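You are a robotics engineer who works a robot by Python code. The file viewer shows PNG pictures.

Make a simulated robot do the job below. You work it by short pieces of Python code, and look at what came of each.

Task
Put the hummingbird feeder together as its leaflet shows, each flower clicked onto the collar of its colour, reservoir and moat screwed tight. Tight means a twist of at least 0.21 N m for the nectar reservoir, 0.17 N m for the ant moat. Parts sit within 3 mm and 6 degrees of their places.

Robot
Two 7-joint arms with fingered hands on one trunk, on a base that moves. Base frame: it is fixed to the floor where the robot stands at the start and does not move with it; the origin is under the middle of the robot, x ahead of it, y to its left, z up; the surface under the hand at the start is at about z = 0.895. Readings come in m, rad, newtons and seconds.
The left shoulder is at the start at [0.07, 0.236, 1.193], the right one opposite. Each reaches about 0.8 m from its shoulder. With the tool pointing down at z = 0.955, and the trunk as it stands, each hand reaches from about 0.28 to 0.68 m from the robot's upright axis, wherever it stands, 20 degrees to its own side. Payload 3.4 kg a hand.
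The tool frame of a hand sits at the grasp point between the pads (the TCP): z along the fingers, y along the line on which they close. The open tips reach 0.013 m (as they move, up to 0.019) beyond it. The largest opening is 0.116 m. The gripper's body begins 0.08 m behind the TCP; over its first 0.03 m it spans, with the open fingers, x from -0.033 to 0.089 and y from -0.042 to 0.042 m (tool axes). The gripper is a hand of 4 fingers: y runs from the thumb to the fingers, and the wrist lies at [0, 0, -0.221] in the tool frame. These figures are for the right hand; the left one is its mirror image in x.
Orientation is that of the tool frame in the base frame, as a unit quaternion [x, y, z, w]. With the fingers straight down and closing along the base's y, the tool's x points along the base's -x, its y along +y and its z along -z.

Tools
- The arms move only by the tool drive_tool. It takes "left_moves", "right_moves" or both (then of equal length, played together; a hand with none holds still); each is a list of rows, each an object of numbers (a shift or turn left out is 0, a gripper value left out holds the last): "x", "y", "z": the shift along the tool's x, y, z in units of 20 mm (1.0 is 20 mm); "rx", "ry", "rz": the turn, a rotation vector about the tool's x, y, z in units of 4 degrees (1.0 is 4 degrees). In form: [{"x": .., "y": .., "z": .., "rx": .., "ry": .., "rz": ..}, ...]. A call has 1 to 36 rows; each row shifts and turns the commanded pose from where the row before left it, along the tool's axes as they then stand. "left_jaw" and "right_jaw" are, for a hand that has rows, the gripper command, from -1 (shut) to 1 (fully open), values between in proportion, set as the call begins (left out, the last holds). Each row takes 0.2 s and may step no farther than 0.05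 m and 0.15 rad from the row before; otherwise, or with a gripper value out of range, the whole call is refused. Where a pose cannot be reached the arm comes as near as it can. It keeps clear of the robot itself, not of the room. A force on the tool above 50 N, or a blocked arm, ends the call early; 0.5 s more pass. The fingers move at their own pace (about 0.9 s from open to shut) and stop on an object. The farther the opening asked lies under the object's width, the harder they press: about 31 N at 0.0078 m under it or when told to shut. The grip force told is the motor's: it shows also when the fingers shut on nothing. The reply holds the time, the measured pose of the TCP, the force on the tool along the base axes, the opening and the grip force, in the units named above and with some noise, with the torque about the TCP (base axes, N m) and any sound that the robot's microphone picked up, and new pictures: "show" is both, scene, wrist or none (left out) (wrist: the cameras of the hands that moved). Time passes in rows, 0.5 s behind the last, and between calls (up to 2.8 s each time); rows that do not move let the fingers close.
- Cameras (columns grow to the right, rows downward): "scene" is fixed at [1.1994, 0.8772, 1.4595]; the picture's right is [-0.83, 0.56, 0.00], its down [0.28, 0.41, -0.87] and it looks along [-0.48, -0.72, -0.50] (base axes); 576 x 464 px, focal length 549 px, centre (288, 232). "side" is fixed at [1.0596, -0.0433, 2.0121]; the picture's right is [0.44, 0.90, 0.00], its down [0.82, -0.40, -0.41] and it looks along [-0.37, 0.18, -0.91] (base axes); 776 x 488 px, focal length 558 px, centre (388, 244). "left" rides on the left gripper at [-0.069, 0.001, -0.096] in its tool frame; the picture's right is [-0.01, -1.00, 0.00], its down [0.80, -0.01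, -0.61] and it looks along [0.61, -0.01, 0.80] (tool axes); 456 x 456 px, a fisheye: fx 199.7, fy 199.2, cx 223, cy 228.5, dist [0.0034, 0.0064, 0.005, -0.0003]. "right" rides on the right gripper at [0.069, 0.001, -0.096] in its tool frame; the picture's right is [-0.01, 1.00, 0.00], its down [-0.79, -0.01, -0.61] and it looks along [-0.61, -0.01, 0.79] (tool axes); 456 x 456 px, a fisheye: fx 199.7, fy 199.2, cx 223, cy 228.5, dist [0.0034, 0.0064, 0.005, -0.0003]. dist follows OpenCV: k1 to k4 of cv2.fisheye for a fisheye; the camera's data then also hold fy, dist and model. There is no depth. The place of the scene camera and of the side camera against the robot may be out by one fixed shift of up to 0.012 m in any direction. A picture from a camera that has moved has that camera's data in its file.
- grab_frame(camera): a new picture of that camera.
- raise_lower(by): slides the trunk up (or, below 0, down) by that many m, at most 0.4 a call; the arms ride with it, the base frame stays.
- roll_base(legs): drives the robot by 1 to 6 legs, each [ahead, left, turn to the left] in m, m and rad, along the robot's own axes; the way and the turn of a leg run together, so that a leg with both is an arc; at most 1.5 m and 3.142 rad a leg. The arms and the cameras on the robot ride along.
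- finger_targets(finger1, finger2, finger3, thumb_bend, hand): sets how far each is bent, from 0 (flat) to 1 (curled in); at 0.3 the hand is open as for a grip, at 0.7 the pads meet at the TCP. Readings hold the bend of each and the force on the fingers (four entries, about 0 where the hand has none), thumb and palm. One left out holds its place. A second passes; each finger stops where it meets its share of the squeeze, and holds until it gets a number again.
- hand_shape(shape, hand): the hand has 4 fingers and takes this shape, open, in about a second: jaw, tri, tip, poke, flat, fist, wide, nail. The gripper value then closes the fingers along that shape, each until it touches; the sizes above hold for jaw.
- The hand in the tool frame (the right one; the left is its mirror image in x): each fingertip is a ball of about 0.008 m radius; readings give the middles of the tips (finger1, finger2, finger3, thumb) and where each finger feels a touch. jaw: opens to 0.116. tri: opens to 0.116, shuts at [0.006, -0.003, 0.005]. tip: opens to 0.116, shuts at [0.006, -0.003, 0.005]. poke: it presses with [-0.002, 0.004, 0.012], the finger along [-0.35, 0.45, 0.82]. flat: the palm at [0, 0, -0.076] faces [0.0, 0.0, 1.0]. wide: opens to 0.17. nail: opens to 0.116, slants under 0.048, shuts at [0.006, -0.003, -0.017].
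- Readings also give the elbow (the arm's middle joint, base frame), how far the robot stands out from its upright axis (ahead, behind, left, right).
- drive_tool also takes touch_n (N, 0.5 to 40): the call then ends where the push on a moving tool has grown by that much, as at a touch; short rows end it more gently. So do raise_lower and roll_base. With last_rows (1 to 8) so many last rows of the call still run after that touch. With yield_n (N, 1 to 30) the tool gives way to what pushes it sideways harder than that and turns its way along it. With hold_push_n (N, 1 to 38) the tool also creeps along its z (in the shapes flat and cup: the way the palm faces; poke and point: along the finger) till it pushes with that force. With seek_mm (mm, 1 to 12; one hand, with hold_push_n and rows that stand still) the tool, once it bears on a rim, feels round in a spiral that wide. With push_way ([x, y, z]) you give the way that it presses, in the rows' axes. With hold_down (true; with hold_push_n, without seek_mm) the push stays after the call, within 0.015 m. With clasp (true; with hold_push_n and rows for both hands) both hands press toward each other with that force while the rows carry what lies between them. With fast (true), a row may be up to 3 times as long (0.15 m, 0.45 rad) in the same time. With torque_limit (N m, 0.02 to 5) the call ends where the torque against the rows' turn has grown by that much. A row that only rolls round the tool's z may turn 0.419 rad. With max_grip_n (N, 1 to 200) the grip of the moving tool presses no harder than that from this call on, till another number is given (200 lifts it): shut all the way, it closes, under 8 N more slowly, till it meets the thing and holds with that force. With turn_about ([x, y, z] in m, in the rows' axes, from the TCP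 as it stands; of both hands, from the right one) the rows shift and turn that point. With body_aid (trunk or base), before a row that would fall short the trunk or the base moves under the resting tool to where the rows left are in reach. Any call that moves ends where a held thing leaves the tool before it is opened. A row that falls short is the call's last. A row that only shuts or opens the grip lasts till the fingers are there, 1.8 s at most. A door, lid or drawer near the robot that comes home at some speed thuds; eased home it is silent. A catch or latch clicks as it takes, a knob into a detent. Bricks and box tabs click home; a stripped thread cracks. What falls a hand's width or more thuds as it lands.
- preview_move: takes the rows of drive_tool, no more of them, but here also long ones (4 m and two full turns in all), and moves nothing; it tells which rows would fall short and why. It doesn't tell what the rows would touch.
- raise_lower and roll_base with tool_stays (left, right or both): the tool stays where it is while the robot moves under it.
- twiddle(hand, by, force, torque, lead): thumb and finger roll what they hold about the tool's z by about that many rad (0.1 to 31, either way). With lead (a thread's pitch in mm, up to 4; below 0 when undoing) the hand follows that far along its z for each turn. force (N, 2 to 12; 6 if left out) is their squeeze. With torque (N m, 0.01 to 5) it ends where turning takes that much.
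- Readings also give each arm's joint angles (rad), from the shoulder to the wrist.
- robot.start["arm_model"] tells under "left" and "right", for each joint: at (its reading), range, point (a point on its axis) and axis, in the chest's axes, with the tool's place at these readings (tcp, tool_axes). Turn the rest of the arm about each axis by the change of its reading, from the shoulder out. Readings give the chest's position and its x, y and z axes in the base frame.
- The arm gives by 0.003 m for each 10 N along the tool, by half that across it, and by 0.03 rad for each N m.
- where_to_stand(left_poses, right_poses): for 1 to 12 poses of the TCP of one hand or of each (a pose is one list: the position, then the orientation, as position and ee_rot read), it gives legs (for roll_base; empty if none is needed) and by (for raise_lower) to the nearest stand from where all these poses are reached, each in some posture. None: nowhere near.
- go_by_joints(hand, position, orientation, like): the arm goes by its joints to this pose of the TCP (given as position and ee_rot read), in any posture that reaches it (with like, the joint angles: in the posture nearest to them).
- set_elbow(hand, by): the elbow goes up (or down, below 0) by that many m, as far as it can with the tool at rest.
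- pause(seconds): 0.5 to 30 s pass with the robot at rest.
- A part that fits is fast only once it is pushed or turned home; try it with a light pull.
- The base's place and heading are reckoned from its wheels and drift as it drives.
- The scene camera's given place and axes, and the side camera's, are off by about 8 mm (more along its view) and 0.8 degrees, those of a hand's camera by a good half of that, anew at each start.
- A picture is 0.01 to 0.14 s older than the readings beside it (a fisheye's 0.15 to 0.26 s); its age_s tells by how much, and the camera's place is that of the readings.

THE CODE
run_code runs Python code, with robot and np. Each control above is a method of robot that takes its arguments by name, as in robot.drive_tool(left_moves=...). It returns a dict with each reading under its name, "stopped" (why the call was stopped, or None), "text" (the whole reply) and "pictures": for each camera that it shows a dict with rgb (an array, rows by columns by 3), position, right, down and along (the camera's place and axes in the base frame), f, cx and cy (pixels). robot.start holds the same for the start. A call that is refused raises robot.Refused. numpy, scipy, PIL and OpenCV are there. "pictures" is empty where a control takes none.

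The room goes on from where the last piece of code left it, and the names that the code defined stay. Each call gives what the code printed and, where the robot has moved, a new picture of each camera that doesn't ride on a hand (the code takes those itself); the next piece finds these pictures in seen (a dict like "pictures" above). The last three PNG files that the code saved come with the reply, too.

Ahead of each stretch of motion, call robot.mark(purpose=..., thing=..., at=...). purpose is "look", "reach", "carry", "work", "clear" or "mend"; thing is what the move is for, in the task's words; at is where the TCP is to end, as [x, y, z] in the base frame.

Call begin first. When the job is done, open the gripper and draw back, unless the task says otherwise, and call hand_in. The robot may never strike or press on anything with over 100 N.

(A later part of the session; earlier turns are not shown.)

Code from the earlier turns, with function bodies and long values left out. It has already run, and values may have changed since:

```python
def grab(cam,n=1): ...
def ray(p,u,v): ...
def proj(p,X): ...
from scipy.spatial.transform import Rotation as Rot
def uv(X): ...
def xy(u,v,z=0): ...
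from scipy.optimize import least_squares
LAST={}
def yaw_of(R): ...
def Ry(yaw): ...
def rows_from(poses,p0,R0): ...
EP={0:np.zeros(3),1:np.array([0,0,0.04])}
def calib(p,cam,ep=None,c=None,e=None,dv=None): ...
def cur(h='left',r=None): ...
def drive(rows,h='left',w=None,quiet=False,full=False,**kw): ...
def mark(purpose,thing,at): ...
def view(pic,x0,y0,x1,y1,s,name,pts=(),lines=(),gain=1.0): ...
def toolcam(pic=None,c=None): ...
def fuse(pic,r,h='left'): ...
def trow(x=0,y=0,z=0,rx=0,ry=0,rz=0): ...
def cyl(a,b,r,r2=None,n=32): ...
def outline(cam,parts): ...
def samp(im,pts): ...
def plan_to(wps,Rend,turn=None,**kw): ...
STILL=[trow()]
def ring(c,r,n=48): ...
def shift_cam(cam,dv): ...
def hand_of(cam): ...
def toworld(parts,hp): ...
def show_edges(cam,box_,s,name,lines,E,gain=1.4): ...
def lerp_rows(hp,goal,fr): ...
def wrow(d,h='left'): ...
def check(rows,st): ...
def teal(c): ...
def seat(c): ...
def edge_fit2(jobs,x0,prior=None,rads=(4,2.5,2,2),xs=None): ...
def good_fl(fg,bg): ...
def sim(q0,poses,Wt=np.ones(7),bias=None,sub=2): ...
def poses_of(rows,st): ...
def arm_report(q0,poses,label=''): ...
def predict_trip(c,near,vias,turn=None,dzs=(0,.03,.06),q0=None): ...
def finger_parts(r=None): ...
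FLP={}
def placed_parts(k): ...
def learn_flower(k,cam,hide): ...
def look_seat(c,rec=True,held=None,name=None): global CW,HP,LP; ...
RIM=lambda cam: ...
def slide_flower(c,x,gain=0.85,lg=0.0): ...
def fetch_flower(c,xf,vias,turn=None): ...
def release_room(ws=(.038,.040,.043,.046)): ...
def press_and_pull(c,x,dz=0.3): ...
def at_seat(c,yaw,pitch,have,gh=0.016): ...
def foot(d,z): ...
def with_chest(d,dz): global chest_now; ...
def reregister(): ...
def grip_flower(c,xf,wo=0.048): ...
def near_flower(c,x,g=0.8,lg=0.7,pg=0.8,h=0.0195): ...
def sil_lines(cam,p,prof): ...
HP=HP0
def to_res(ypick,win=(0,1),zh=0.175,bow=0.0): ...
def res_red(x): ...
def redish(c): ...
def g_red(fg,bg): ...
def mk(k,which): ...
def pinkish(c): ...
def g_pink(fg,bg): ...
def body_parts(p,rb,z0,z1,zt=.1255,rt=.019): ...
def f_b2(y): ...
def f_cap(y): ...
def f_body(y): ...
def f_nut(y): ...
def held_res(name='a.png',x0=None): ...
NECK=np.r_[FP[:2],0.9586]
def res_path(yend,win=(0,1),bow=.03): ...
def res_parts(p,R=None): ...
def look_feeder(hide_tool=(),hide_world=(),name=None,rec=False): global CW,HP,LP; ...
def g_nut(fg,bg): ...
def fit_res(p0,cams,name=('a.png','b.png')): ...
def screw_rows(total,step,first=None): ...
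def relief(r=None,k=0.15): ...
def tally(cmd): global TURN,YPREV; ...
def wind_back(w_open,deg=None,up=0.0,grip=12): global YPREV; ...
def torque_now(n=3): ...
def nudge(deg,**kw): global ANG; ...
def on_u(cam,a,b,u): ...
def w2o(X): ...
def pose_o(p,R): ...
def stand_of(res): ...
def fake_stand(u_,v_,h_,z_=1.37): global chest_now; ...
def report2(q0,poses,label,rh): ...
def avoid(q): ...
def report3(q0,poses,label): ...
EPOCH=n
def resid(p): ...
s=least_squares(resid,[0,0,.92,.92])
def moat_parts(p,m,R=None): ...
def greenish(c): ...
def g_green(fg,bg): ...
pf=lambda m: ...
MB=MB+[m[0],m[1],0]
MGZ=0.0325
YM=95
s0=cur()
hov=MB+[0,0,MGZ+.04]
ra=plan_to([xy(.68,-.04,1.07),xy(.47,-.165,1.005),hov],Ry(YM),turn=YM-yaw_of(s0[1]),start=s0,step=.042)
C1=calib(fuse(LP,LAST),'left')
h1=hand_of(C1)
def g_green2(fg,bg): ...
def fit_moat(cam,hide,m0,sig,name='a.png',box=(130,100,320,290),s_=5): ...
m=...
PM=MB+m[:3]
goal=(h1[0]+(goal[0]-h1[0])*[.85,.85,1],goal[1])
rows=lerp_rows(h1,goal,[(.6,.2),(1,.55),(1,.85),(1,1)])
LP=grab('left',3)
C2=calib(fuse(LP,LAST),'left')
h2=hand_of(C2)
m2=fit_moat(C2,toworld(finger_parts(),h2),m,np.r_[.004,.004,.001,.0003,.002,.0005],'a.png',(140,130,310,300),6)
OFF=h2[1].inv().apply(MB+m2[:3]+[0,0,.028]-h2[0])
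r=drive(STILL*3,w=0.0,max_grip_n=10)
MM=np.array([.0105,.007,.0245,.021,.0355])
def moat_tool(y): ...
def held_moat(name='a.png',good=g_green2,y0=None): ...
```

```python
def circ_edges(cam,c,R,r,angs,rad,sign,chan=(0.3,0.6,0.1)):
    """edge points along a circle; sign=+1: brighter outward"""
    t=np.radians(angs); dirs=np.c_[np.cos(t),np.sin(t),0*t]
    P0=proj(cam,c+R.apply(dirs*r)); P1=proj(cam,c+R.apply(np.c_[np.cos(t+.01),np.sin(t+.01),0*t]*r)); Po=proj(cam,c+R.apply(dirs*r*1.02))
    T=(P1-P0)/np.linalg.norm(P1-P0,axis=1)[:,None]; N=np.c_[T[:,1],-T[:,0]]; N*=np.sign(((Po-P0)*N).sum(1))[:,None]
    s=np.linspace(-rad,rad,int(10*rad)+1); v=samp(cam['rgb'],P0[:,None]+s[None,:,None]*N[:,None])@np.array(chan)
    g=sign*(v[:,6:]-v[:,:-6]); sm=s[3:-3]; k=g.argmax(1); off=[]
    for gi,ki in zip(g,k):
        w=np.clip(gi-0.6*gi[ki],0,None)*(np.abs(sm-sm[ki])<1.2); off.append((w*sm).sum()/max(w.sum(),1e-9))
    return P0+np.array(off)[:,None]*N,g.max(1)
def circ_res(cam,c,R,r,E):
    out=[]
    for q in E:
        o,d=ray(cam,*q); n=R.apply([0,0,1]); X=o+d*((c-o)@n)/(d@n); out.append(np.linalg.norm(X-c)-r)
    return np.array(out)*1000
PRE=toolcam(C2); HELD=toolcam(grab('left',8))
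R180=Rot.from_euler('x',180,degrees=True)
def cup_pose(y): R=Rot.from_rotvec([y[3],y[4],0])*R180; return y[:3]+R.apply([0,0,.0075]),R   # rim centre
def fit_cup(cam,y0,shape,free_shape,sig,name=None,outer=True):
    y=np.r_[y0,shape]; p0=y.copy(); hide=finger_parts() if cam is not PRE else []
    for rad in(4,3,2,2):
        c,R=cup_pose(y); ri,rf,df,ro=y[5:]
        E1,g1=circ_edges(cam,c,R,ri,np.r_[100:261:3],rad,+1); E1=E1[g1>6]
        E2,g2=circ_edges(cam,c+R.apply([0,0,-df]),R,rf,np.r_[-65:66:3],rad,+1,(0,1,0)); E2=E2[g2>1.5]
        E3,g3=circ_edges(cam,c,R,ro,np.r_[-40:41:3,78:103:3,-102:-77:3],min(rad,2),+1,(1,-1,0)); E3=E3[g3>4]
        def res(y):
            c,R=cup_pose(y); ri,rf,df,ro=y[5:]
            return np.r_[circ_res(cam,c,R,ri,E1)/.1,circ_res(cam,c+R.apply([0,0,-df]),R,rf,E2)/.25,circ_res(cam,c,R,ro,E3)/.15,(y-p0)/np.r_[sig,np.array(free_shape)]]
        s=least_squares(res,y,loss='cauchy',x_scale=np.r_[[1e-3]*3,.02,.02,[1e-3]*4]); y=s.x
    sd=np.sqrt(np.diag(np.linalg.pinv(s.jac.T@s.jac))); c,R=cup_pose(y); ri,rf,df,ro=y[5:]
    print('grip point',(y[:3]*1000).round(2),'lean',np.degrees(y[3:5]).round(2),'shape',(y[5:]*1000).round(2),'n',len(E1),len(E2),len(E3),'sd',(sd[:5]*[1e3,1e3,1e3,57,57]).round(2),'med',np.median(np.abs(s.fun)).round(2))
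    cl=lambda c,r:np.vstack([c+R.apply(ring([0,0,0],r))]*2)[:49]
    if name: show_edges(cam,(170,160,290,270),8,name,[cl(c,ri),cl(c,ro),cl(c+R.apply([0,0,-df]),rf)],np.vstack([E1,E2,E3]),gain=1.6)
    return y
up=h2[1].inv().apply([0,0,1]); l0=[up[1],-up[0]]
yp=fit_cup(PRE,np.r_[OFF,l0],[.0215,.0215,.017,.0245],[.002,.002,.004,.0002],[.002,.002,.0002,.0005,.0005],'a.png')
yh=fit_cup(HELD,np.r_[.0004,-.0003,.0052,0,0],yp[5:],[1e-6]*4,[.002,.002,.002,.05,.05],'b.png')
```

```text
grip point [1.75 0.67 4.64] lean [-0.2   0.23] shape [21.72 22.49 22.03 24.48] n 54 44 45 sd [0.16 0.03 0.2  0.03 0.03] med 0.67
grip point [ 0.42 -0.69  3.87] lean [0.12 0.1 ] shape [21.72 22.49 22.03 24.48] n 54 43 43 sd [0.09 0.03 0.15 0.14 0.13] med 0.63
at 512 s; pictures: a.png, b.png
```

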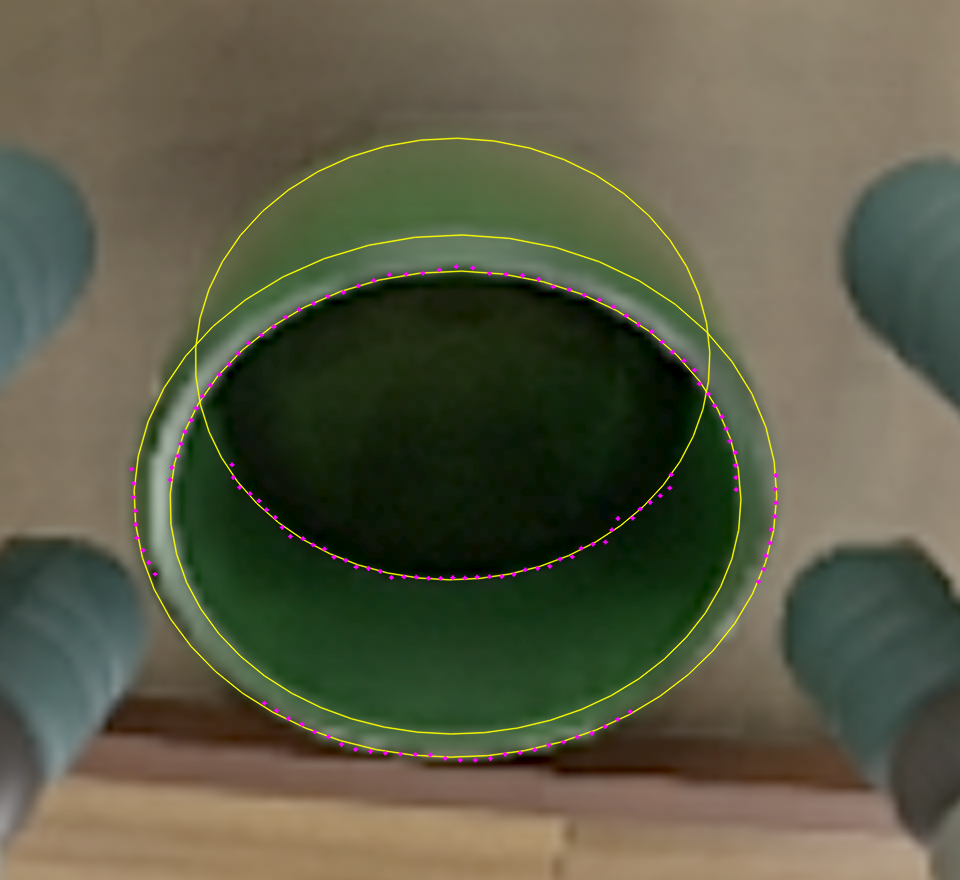

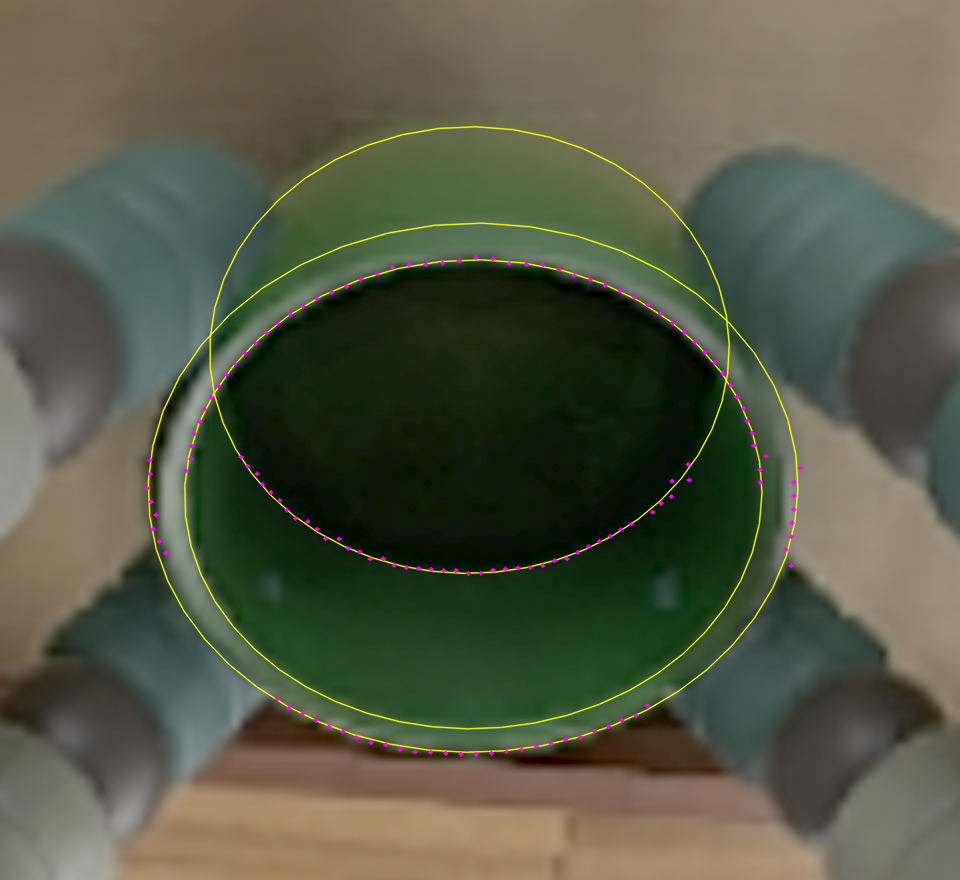

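```python
CUPSH=yp[5:]; MBOT=yh[:3]+[0,0,.028]
RBOT=NECK-[0,0,.0117]; STUD=RBOT+[0,0,.1397]
st=cur(); q0=LAST['left_joint angles']
def moat_path(ye,far=.74):
    R1=Ry(ye); e=STUD+[0,0,.014]-R1.apply(MBOT)
    a=rows_from([(st[0]+[0,0,d],st[1]) for d in(.004,.012,.026)],*st); s=(st[0]+[0,0,.026],st[1]); top=e+[0,0,.014]
    b=plan_to([xy(.57,-.075,1.04),xy(far,.25,1.125),xy(.725,.58,1.155),top],R1,turn=ye-YM,start=s,step=.046)
    return a+b+rows_from([(e+[0,0,d],R1) for d in(.005,0)],top,R1),e
for far in(.74,.78):
  for ye in(260,275,290):
    rows,e=moat_path(ye,far)
    q=report3(q0,poses_of(rows,st),f'{far} {ye} n={len(rows)}')
    report3(q,[(e-[0,0,.02],Ry(ye-a)) for a in range(0,321,10)],'   screw')
    print('  ',robot.preview_move(left_moves=rows)['text'][:80].split('\n')[0])
rows,e=moat_path(275)
o=sim(q0,poses_of(rows,st))
for (p,R),(q,el) in list(zip(poses_of(rows,st),o))[2::2]: print(uv(p).round(3),q.round(2),uv(el).round(2))
```

```text
0.74 260 n=30 leaf 0.295 q [ 0.97  2.56 -2.38  1.07 -0.41  1.07  2.25] elbow [0.49 0.52 1.48] margin [ 1.43 -0.12  0.19  0.57  0.6   0.36  0.33]
   screw leaf 0.278 q [ 1.15  2.65 -2.22  1.06 -0.75  1.12 -3.19] elbow [0.47 0.54 1.45] margin [ 1.82 -0.08  0.16  1.02  2.11  0.89 -0.19]
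   every row is in reach
0.74 275 n=30 leaf 0.295 q [ 0.95  2.54 -2.4   1.06 -0.36  1.06  2.49] elbow [0.5  0.52 1.48] margin [ 1.42 -0.11  0.16  0.57  0.6   0.36  0.24]
   screw leaf 0.279 q [ 1.14  2.64 -2.23  1.06 -0.73  1.11 -2.94] elbow [0.47 0.54 1.45] margin [ 1.83 -0.07  0.13  1.02  2.14  0.9   0.07]
   every row is in reach
0.74 290 n=31 leaf 0.295 q [ 0.91  2.5  -2.46  1.06 -0.24  1.05  2.7 ] elbow [0.51 0.51 1.48] margin [ 1.39 -0.08  0.1   0.57  0.6   0.36  0.14]
   screw leaf 0.28 q [ 1.14  2.64 -2.24  1.05 -0.72  1.11 -2.68] elbow [0.47 0.54 1.45] margin [ 1.83 -0.07  0.08  1.02  2.15  0.9   0.29]
   every row is in reach
0.78 260 n=30 leaf 0.295 q [ 0.95  2.55 -2.39  1.07 -0.38  1.06  2.24] elbow [0.49 0.52 1.48] margin [ 1.43 -0.11  0.17  0.72  0.6   0.36  0.41]
   screw leaf 0.278 q [ 1.15  2.65 -2.22  1.06 -0.75  1.12 -3.19] elbow [0.47 0.54 1.45] margin [ 1.82 -0.08  0.14  1.02  2.11  0.89 -0.19]
   every row is in reach
0.78 275 n=31 leaf 0.295 q [ 0.94  2.53 -2.41  1.06 -0.33  1.06  2.48] elbow [0.5  0.51 1.48] margin [ 1.42 -0.09  0.15  0.71  0.6   0.36  0.32]
   screw leaf 0.279 q [ 1.14  2.64 -2.23  1.06 -0.73  1.11 -2.94] elbow [0.47 0.54 1.45] margin [ 1.83 -0.07  0.12  1.02  2.14  0.9   0.07]
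   every row is in reach
0.78 290 n=32 leaf 0.295 q [ 0.9   2.49 -2.47  1.06 -0.22  1.05  2.69] elbow [0.51 0.51 1.48] margin [ 1.41 -0.07  0.09  0.71  0.6   0.36  0.21]
   screw leaf 0.28 q [ 1.14  2.64 -2.24  1.05 -0.72  1.11 -2.68] elbow [0.47 0.54 1.45] margin [ 1.83 -0.07  0.07  1.02  2.15  0.9   0.3 ]
   every row is in reach
[ 0.411 -0.172  0.966] [ 0.85  0.43 -0.98  1.23 -2.25  1.55  2.05] [0.51 0.12 1.21]
[ 0.462 -0.148  0.99 ] [ 0.8   0.59 -0.9   1.39 -2.2   1.61  2.18] [0.54 0.15 1.22]
[ 0.533 -0.103  1.023] [ 0.71  0.83 -0.76  1.57 -2.11  1.66  2.37] [0.59 0.2  1.23]
[ 0.595 -0.052  1.051] [ 0.57  1.08 -0.61  1.69 -1.98  1.64  2.55] [0.62 0.25 1.26]
[0.649 0.017 1.075] [ 0.29  1.45 -0.44  1.81 -1.72  1.46  2.72] [0.64 0.32 1.34]
[0.692 0.094 1.095] [ 0.19  1.99 -0.68  1.9  -1.28  1.02  2.74] [0.62 0.35 1.47]
[0.723 0.176 1.113] [ 0.35  2.22 -1.02  1.94 -1.08  0.9   2.69] [0.59 0.38 1.51]
[0.741 0.26  1.126] [ 0.47  2.39 -1.27  1.94 -0.95  0.85  2.66] [0.56 0.41 1.54]
[0.746 0.347 1.138] [ 0.55  2.52 -1.5   1.92 -0.85  0.85  2.63] [0.52 0.44 1.55]
[0.743 0.437 1.148] [ 0.64  2.62 -1.71  1.83 -0.77  0.88  2.6 ] [0.5  0.46 1.55]
[0.734 0.526 1.154] [ 0.72  2.67 -1.89  1.67 -0.71  0.93  2.58] [0.48 0.48 1.54]
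[0.718 0.615 1.154] [ 0.83  2.68 -2.07  1.44 -0.64  1.01  2.58] [0.47 0.5  1.52]
[0.7   0.693 1.148] [ 0.98  2.64 -2.22  1.15 -0.59  1.11  2.59] [0.47 0.52 1.48]
[0.695 0.71  1.137] [ 1.04  2.62 -2.26  1.07 -0.59  1.12  2.6 ] [0.48 0.53 1.47]
at 512 s; pictures: scene, side
```

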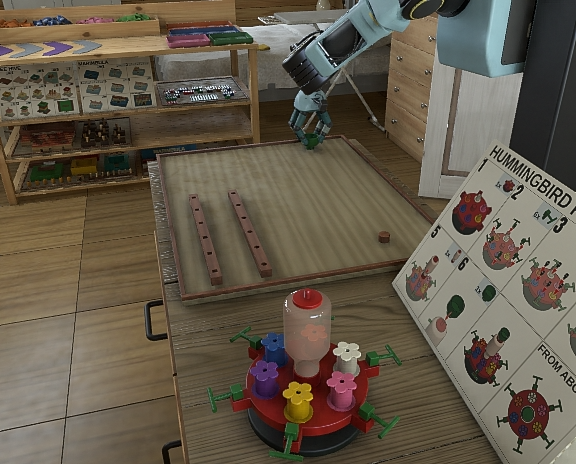

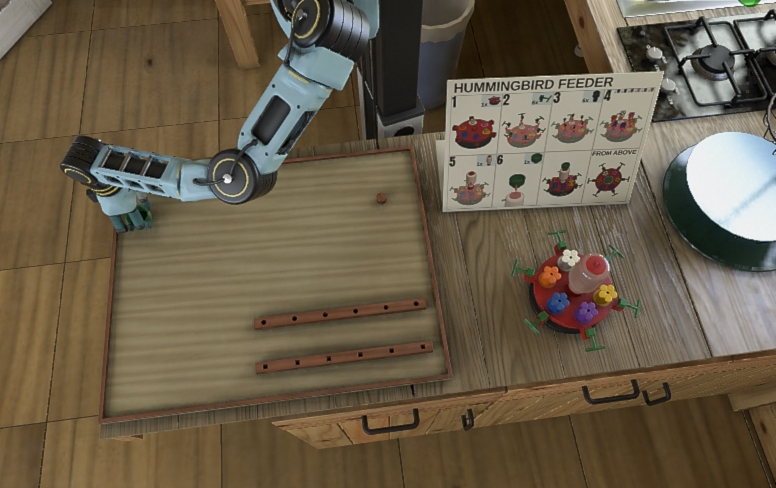

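```python
YE=275
rows,e=moat_path(YE,.77); check(rows,st)
mark('carry','ant moat',e-[0,0,.014])
r=drive(rows+STILL*2)
S=calib(grab('scene',8),'scene'); D=calib(grab('side',6),'side')
LP=grab('left',4); C1=calib(fuse(LP,LAST),'left')
RPARTS=res_parts(RBOT)
view(C1,110,50,350,290,4,'a.png',lines=outline(C1,RPARTS['cap']+RPARTS['body']+[V_ for k in FLP for V_ in placed_parts(k)]),gain=1.3)
view(S,265,225,350,330,10,'b.png',gain=1.3)
view(D,560,215,650,295,10,'c.png',gain=1.3)
```

```text
t=519.8 stop=None uv=[0.6934 0.708  1.1326] yaw=-84.9 tilt=0.3 F=[-0.1, -0.2, -0.4] T=[0.01, -0.01, 0.04] w=0.0293 gf=9.8 ff=[10.7, 10.6, 11.4, 0.0, 10.1, 0.1]
   q [0.829, 2.44, -2.562, 1.082, -0.049, 1.03, 2.34] elbow [0.519 0.494 1.489] chest z 1.3694
    {'left_mean force': [0.03, -0.05, -0.23], 'left_touch': [[-0.0155, 0.0171, 0.0036], [0.0152, 0.0174, 0.0038], [0.016, -0.0181, 0.0043], [-0.016, -0.0172, 0.0039]], 'right_mean force': [0.06, 0.16, 0.07], "left joints allow a turn about the tool's z of": [5.411, -0.524]}
at 520 s; pictures: scene, side, a.png, b.png, c.png
```

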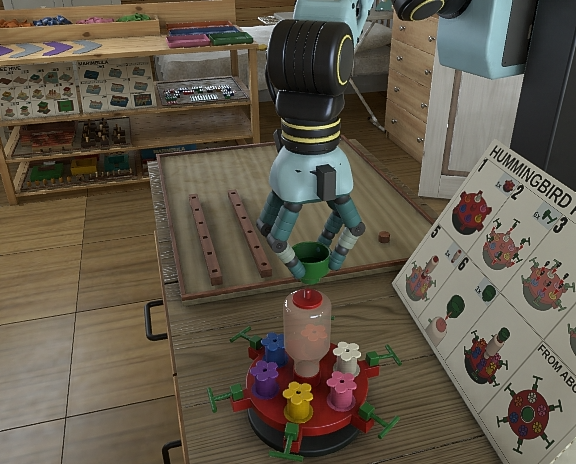

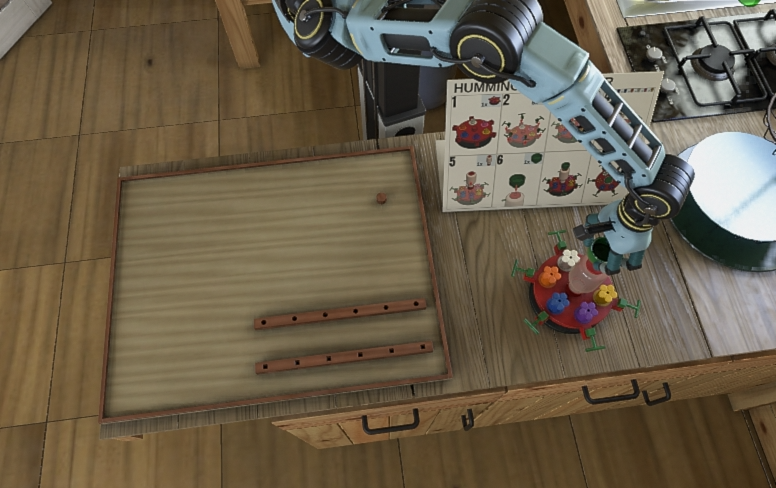

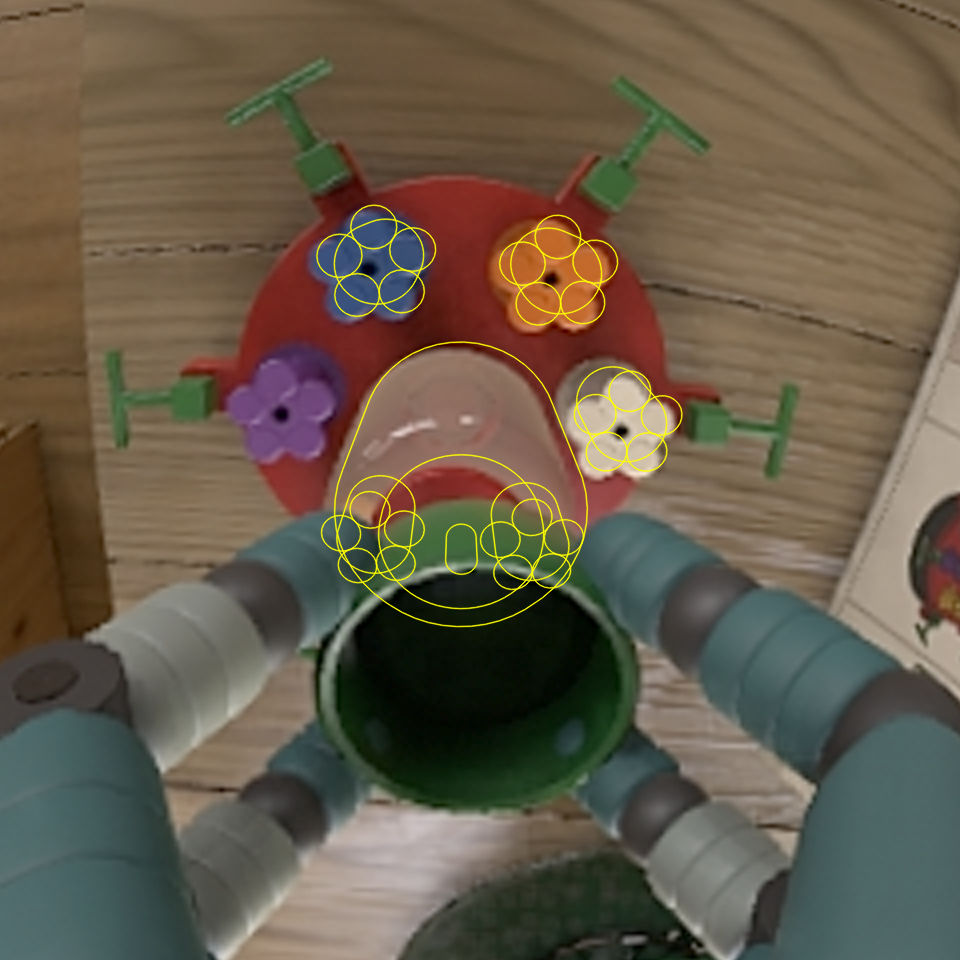

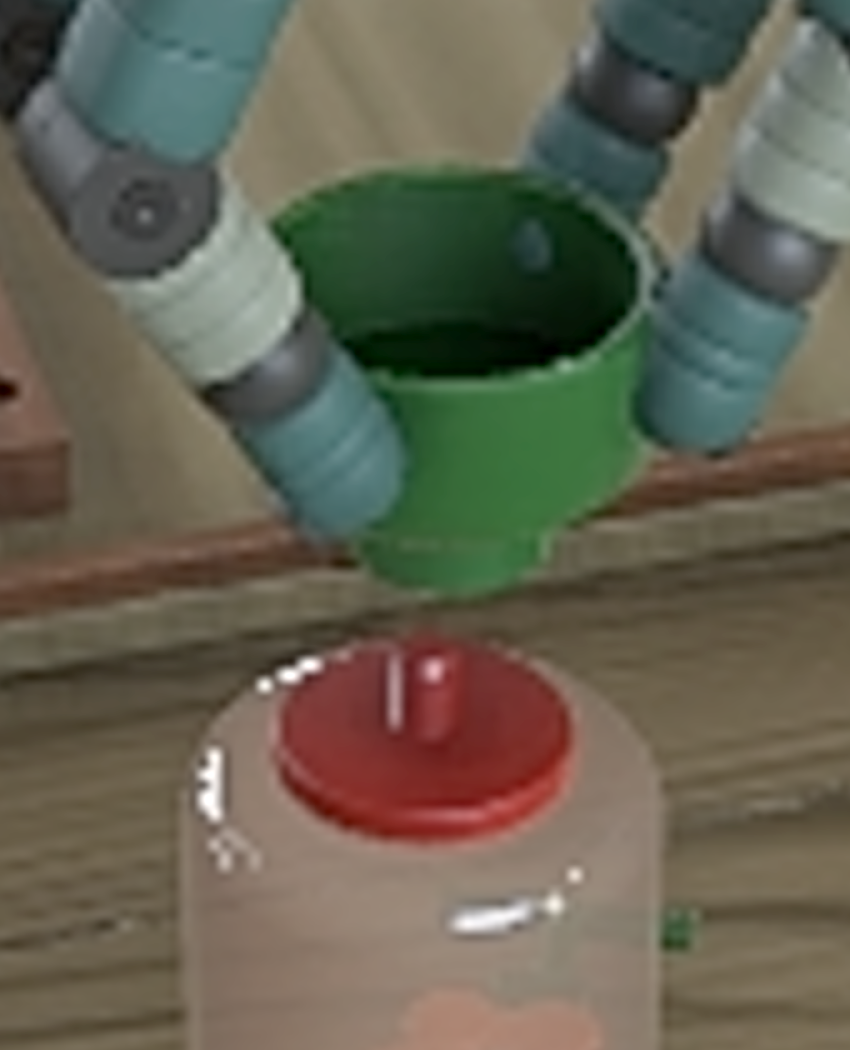

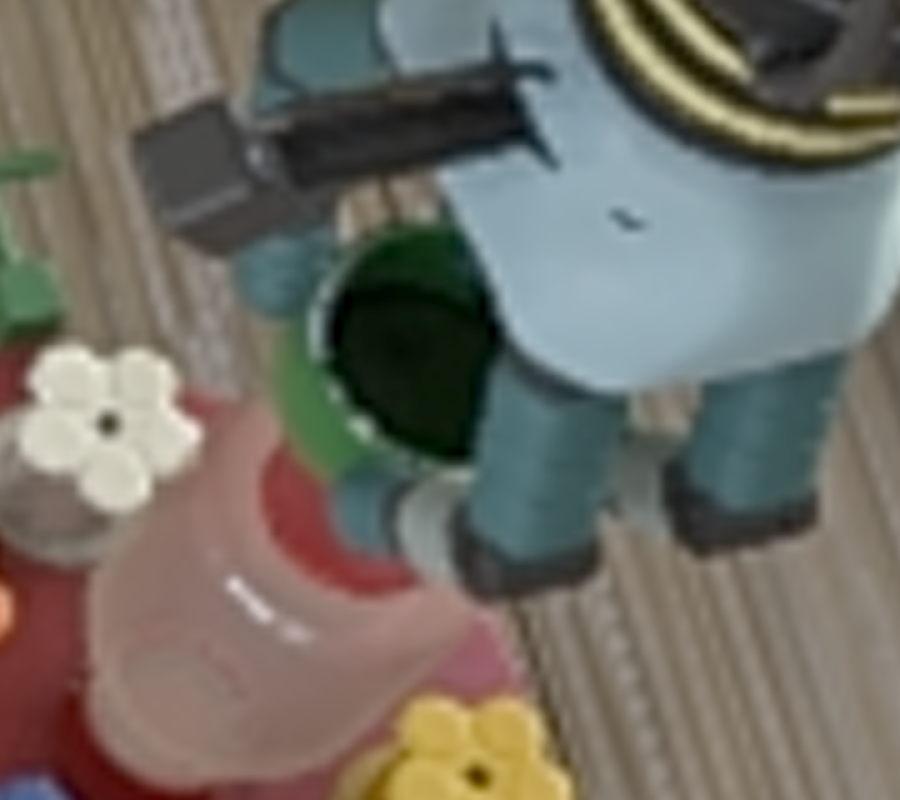

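```python
CSH=np.array([.0115,.009,.0245,.0145,.0355])   # foot radius, foot height, cup radius, wall from, rim
def cup_parts(sh,bot,R):
    rf,z0,rc,z1,z2=sh
    ps=[cyl([0,0,0],[0,0,z0],rf,n=40),np.vstack([ring([0,0,z0],rf,64),ring([0,0,z1],rc,64),ring([0,0,z2],rc,64)])]
    return [R.apply(V_)+bot for V_ in ps]
def g_cap(fg,bg): return redish(fg)&~redish(bg)&~teal(bg)&(bg[...,0]>bg[...,1])
g_cap.W=g_red.W
def g_green3(fg,bg): return (fg[...,1]>1.15*fg[...,0])&(bg[...,1]<1.0*bg[...,0])
g_green3.W=[[-2.2,2,0],[0,0,0],[0,0,0]]
def look_cup(names=('a.png','b.png'),free=1e-5,held=True,d0=None):
    global LP,HP,CW,S,D,CSH,YH,CUP
    LP=grab('left',6); S=calib(grab('scene',8),'scene'); D=calib(grab('side',6),'side')
    YH=fit_cup(toolcam(LP),YH[:5],CUPSH,[1e-6]*4,[.001,.001,.001,.02,.02]); bot_t,R_t=moat_tool(YH)
    c1=calib(fuse(LP,LAST),'left')
    if d0 is not None: c1=shift_cam(c1,np.r_[d0,0,0,0])
    h0=hand_of(c1); o=c1['position']; RP_=res_parts(RBOT)
    mv=lambda parts,x:[Rot.from_rotvec(-x[3:6]).apply(V_-o-x[:3])+o for V_ in parts]
    fw_=lambda parts,x:[Rot.from_rotvec(x[3:6]).apply(V_-o)+o+x[:3] for V_ in parts]
    cupw=lambda x:fw_(toworld(cup_parts(x[6:11],bot_t,R_t),h0),x)
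    x=np.r_[np.zeros(6),CSH]
    for rads in((6,4,3),(2,2)):
        fh=toworld(finger_parts(),h0); hide=fh+toworld(cup_parts(CSH,bot_t,R_t),h0); jobs=[]
        for k in FLP:
            if np.hypot(*(proj(c1,seat(k)+[0,0,.02])-227.5))<205: jobs.append((c1,(lambda x,p=placed_parts(k):mv(p,x)),good_fl,hide+mv(RP_['body'],x)+RIM(c1)))
        jobs+=[(c1,lambda x:mv(RP_['cap'][:1],x),g_cap,hide),(c1,lambda x:mv(RP_['body'],x),g_pink,hide)]; nh=len(jobs)
        jobs+=[(S,cupw,g_green3,fw_(fh,x))]
        x,E,med,sd=edge_fit2(jobs,x,prior=lambda x:np.r_[x[:6]/np.r_[[.005]*2,.002,[.003]*2,.01],(x[6:]-CSH)/free],rads=rads,xs=np.r_[[1e-3]*3,[.01]*3,[1e-3]*5])
    CW=shift_cam(c1,x[:6]); HP=hand_of(CW); CSH=x[6:]
    CUP=(HP[0]+HP[1].apply(bot_t),HP[1]*R_t); h00=hand_of(calib(fuse(LP,LAST),'left'))
    print('seen-read mm',(uv(HP[0]-h00[0])*1000).round(2),'deg',np.degrees(uv(x[3:6])).round(2),'med',round(med,3),[len(e) for e in E],'shape',(CSH*1000).round(1))
    print('FOOT - stud top mm',((uv(CUP[0])-uv(STUD))*1000).round(2),'lean deg',np.degrees(uv(CUP[1].apply([0,0,1]))[:2]).round(2),'hand',((uv(HP[0])-uv(STUD))*1000).round(2))
    if names[0]: show_edges(c1,(110,70,350,270),4,names[0],[l for j in jobs[:nh] for l in outline(c1,j[1](x))],np.vstack(E[:nh]),gain=1.3)
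    if names[1]: show_edges(S,(275,232,340,318),12,names[1],outline(S,cupw(x)+RP_['cap']),E[nh],gain=1.3)
    return HP[0]-h00[0]
YH=yh.copy()
DD=look_cup(free=np.array([.002,.003,.0003,.003,.0005]))
```

```text
grip point [ 0.49 -0.71  4.11] lean [-0.5   0.45] shape [21.72 22.49 22.03 24.48] n 54 34 44 sd [0.1  0.03 0.15 0.16 0.15] med 0.67
seen-read mm [-2.55 -1.84 -1.38] deg [-0.13  0.01  0.37] med 0.105 [0, 0, 57, 74, 73, 38, 0, 50] shape [10.6  3.4 24.5 18.9 36.9]
FOOT - stud top mm [-4.43 -3.24 12.53] lean deg [-0.3  -0.61] hand [-3.82 -3.97 44.64]
at 520 s; pictures: a.png, b.png
```

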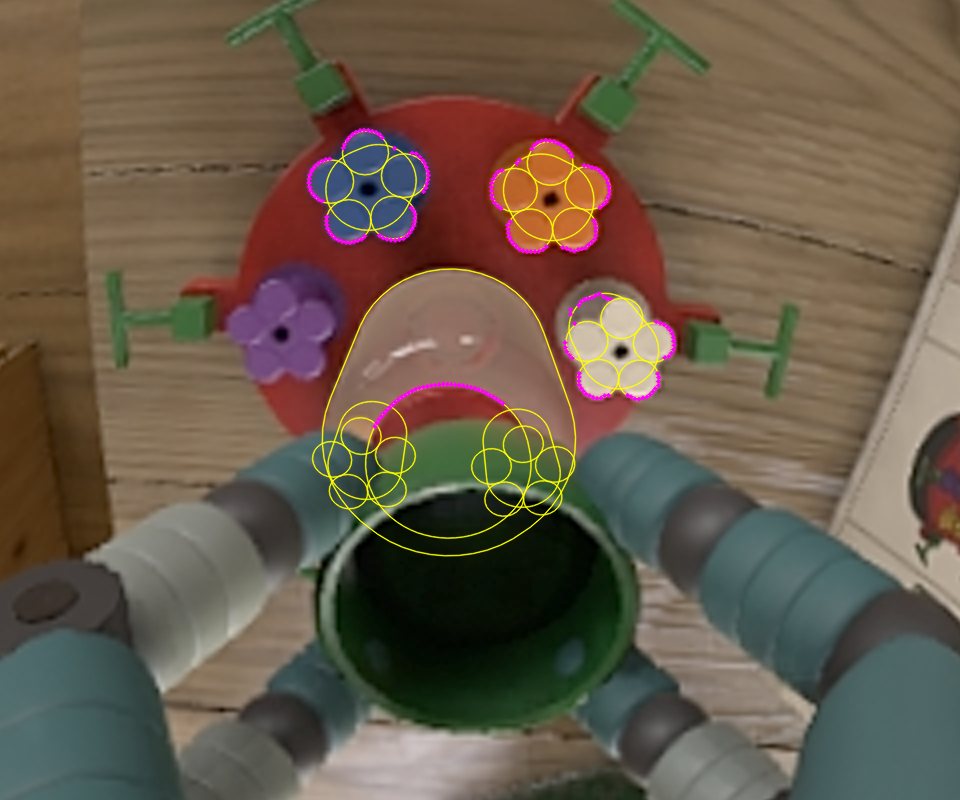

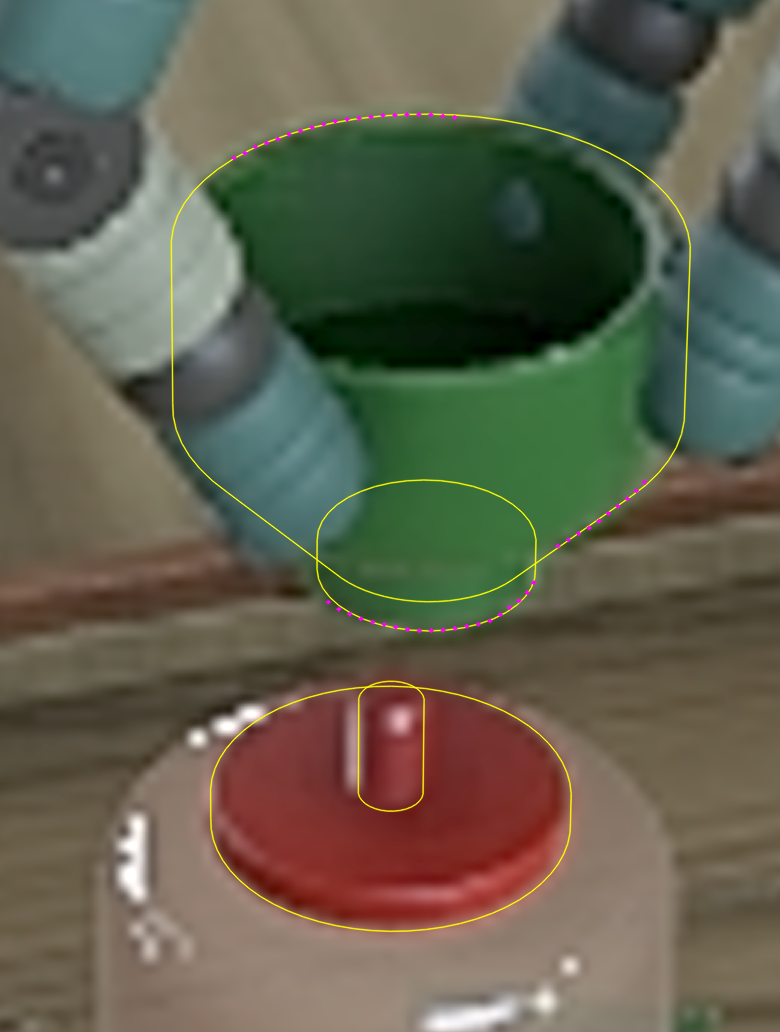

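```python
st=cur()
ax=CUP[1].apply([0,0,1]); dR=Rot.from_rotvec(np.cross(ax,[0,0,1])*0.5)
b_after=HP[0]+dR.apply(CUP[0]-HP[0]); d=(STUD+[0,0,.003]-b_after)*[.85,.85,1]
print('shift',(uv(d)*1000).round(2),'turn',np.degrees(uv(dR.as_rotvec())).round(2))
rows=lerp_rows(st,(st[0]+d,dR*st[1]),[(.6,.35),(1,.8),(1,1)]); check(rows,st)
r=drive(rows+STILL*2)
DD=look_cup(free=np.array([.0003,.0005,.0002,.0005,.0003]),d0=DD)
```

```text
shift [ 3.84  2.9  -9.53] turn [-0.3   0.15  0.  ]
t=521.5 stop=None uv=[0.6947 0.71   1.1232] yaw=-84.9 tilt=0.3 F=[0.2, -0.2, 0.7] T=[0.0, -0.04, 0.03] w=0.0293 gf=9.7 ff=[10.4, 10.6, 11.2, 0.0, 10.2, 0.0]
   q [0.895, 2.436, -2.569, 1.035, -0.094, 1.042, 2.361] elbow [0.518 0.5   1.477] chest z 1.3699
    {'left_mean force': [0.02, -0.01, -0.35], 'left_touch': [[-0.0152, 0.0176, 0.0037], [0.0165, 0.0174, 0.0046], [0.0168, -0.0179, 0.0046], [-0.016, -0.0181, 0.004]], 'right_mean force': [-0.34, -0.21, 0.03], "left joints allow a turn about the tool's z of": [5.411, -0.524]}
grip point [ 0.42 -0.7   4.  ] lean [-0.4   0.42] shape [21.72 22.49 22.03 24.48] n 54 31 43 sd [0.1  0.04 0.15 0.19 0.15] med 0.72
seen-read mm [-2.   -1.48 -1.48] deg [-0.26  0.16  0.32] med 0.11 [0, 0, 54, 76, 78, 40, 0, 49] shape [10.6  3.3 24.5 18.7 36.9]
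FOOT - stud top mm [-2.69 -0.94  2.9 ] lean deg [ 0.07 -0.  ] hand [-1.89 -1.26 34.9 ]
at 521 s; pictures: scene, side, a.png, b.png
```

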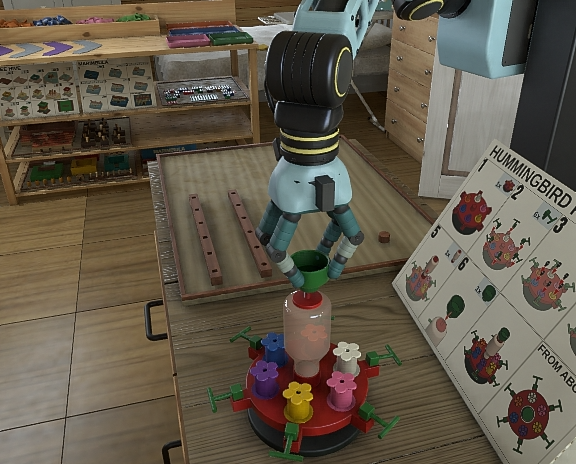

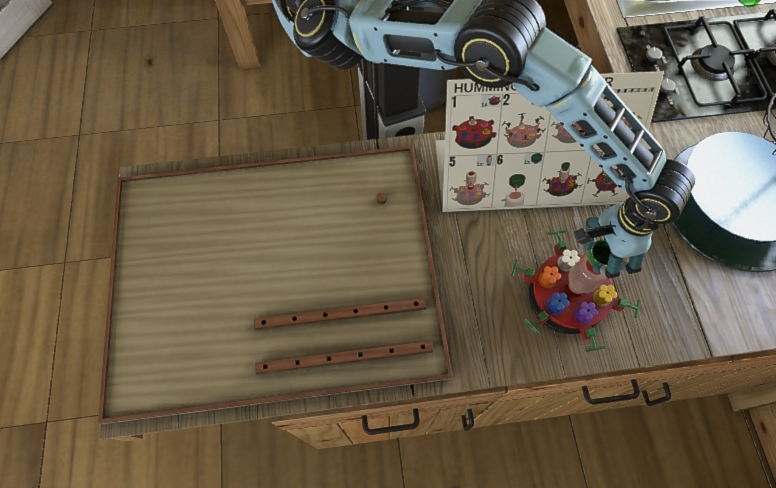

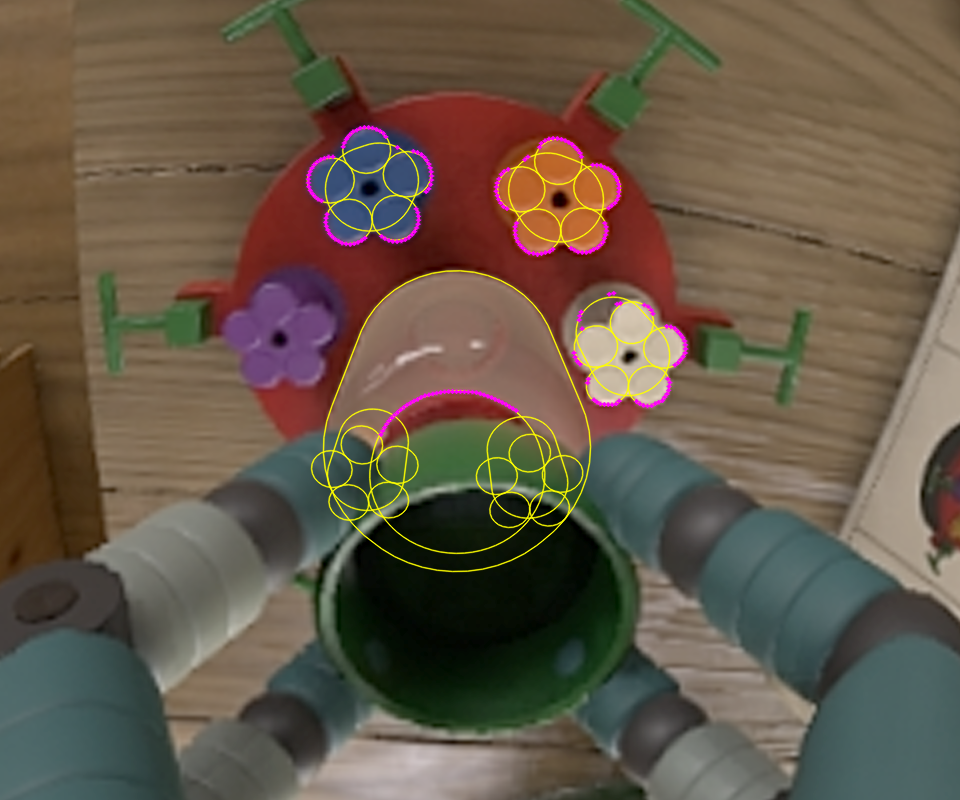

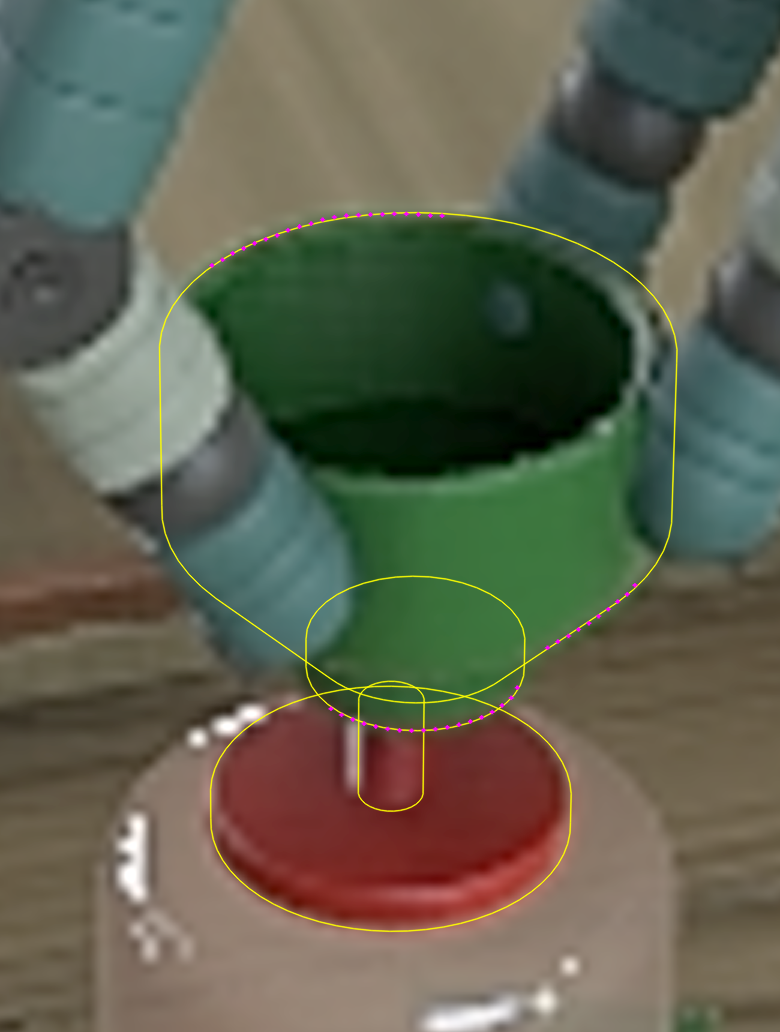

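```python
d=(STUD+[0,0,.0015]-CUP[0])*[.9,.9,1]*1000
r=drive([wrow(d*.7),wrow(d*.3)]+STILL*2)
DD=look_cup(free=np.array([.0003,.0005,.0002,.0005,.0003]),d0=DD)
```

```text
t=522.9 stop=None uv=[0.6986 0.7121 1.1202] yaw=-84.9 tilt=0.3 F=[0.4, 0.0, -0.6] T=[-0.03, -0.01, -0.01] w=0.0294 gf=10.2 ff=[11.2, 10.4, 11.5, 0.1, 10.4, 0.0]
   q [0.913, 2.428, -2.578, 1.012, -0.096, 1.047, 2.363] elbow [0.522 0.502 1.475] chest z 1.3699
    {'left_mean force': [0.07, 0.28, -0.21], 'left_touch': [[-0.0155, 0.017, 0.0041], [0.0162, 0.0174, 0.0039], [0.016, -0.0182, 0.0039], [-0.0161, -0.0177, 0.0037]], 'right_mean force': [0.07, 0.15, -0.37], "left joints allow a turn about the tool's z of": [5.411, -0.524]}
grip point [ 0.45 -0.69  4.08] lean [-0.45  0.38] shape [21.72 22.49 22.03 24.48] n 54 32 43 sd [0.11 0.04 0.16 0.18 0.16] med 0.75
seen-read mm [-3.12 -2.05 -1.24] deg [-0.24  0.08  0.32] med 0.099 [0, 0, 51, 77, 79, 42, 8, 49] shape [10.7  3.2 24.5 18.7 36.8]
FOOT - stud top mm [-0.19  0.27  0.25] lean deg [-0.05  0.02] hand [ 0.54 -0.06 32.33]
at 523 s; pictures: scene, side, a.png, b.png
```

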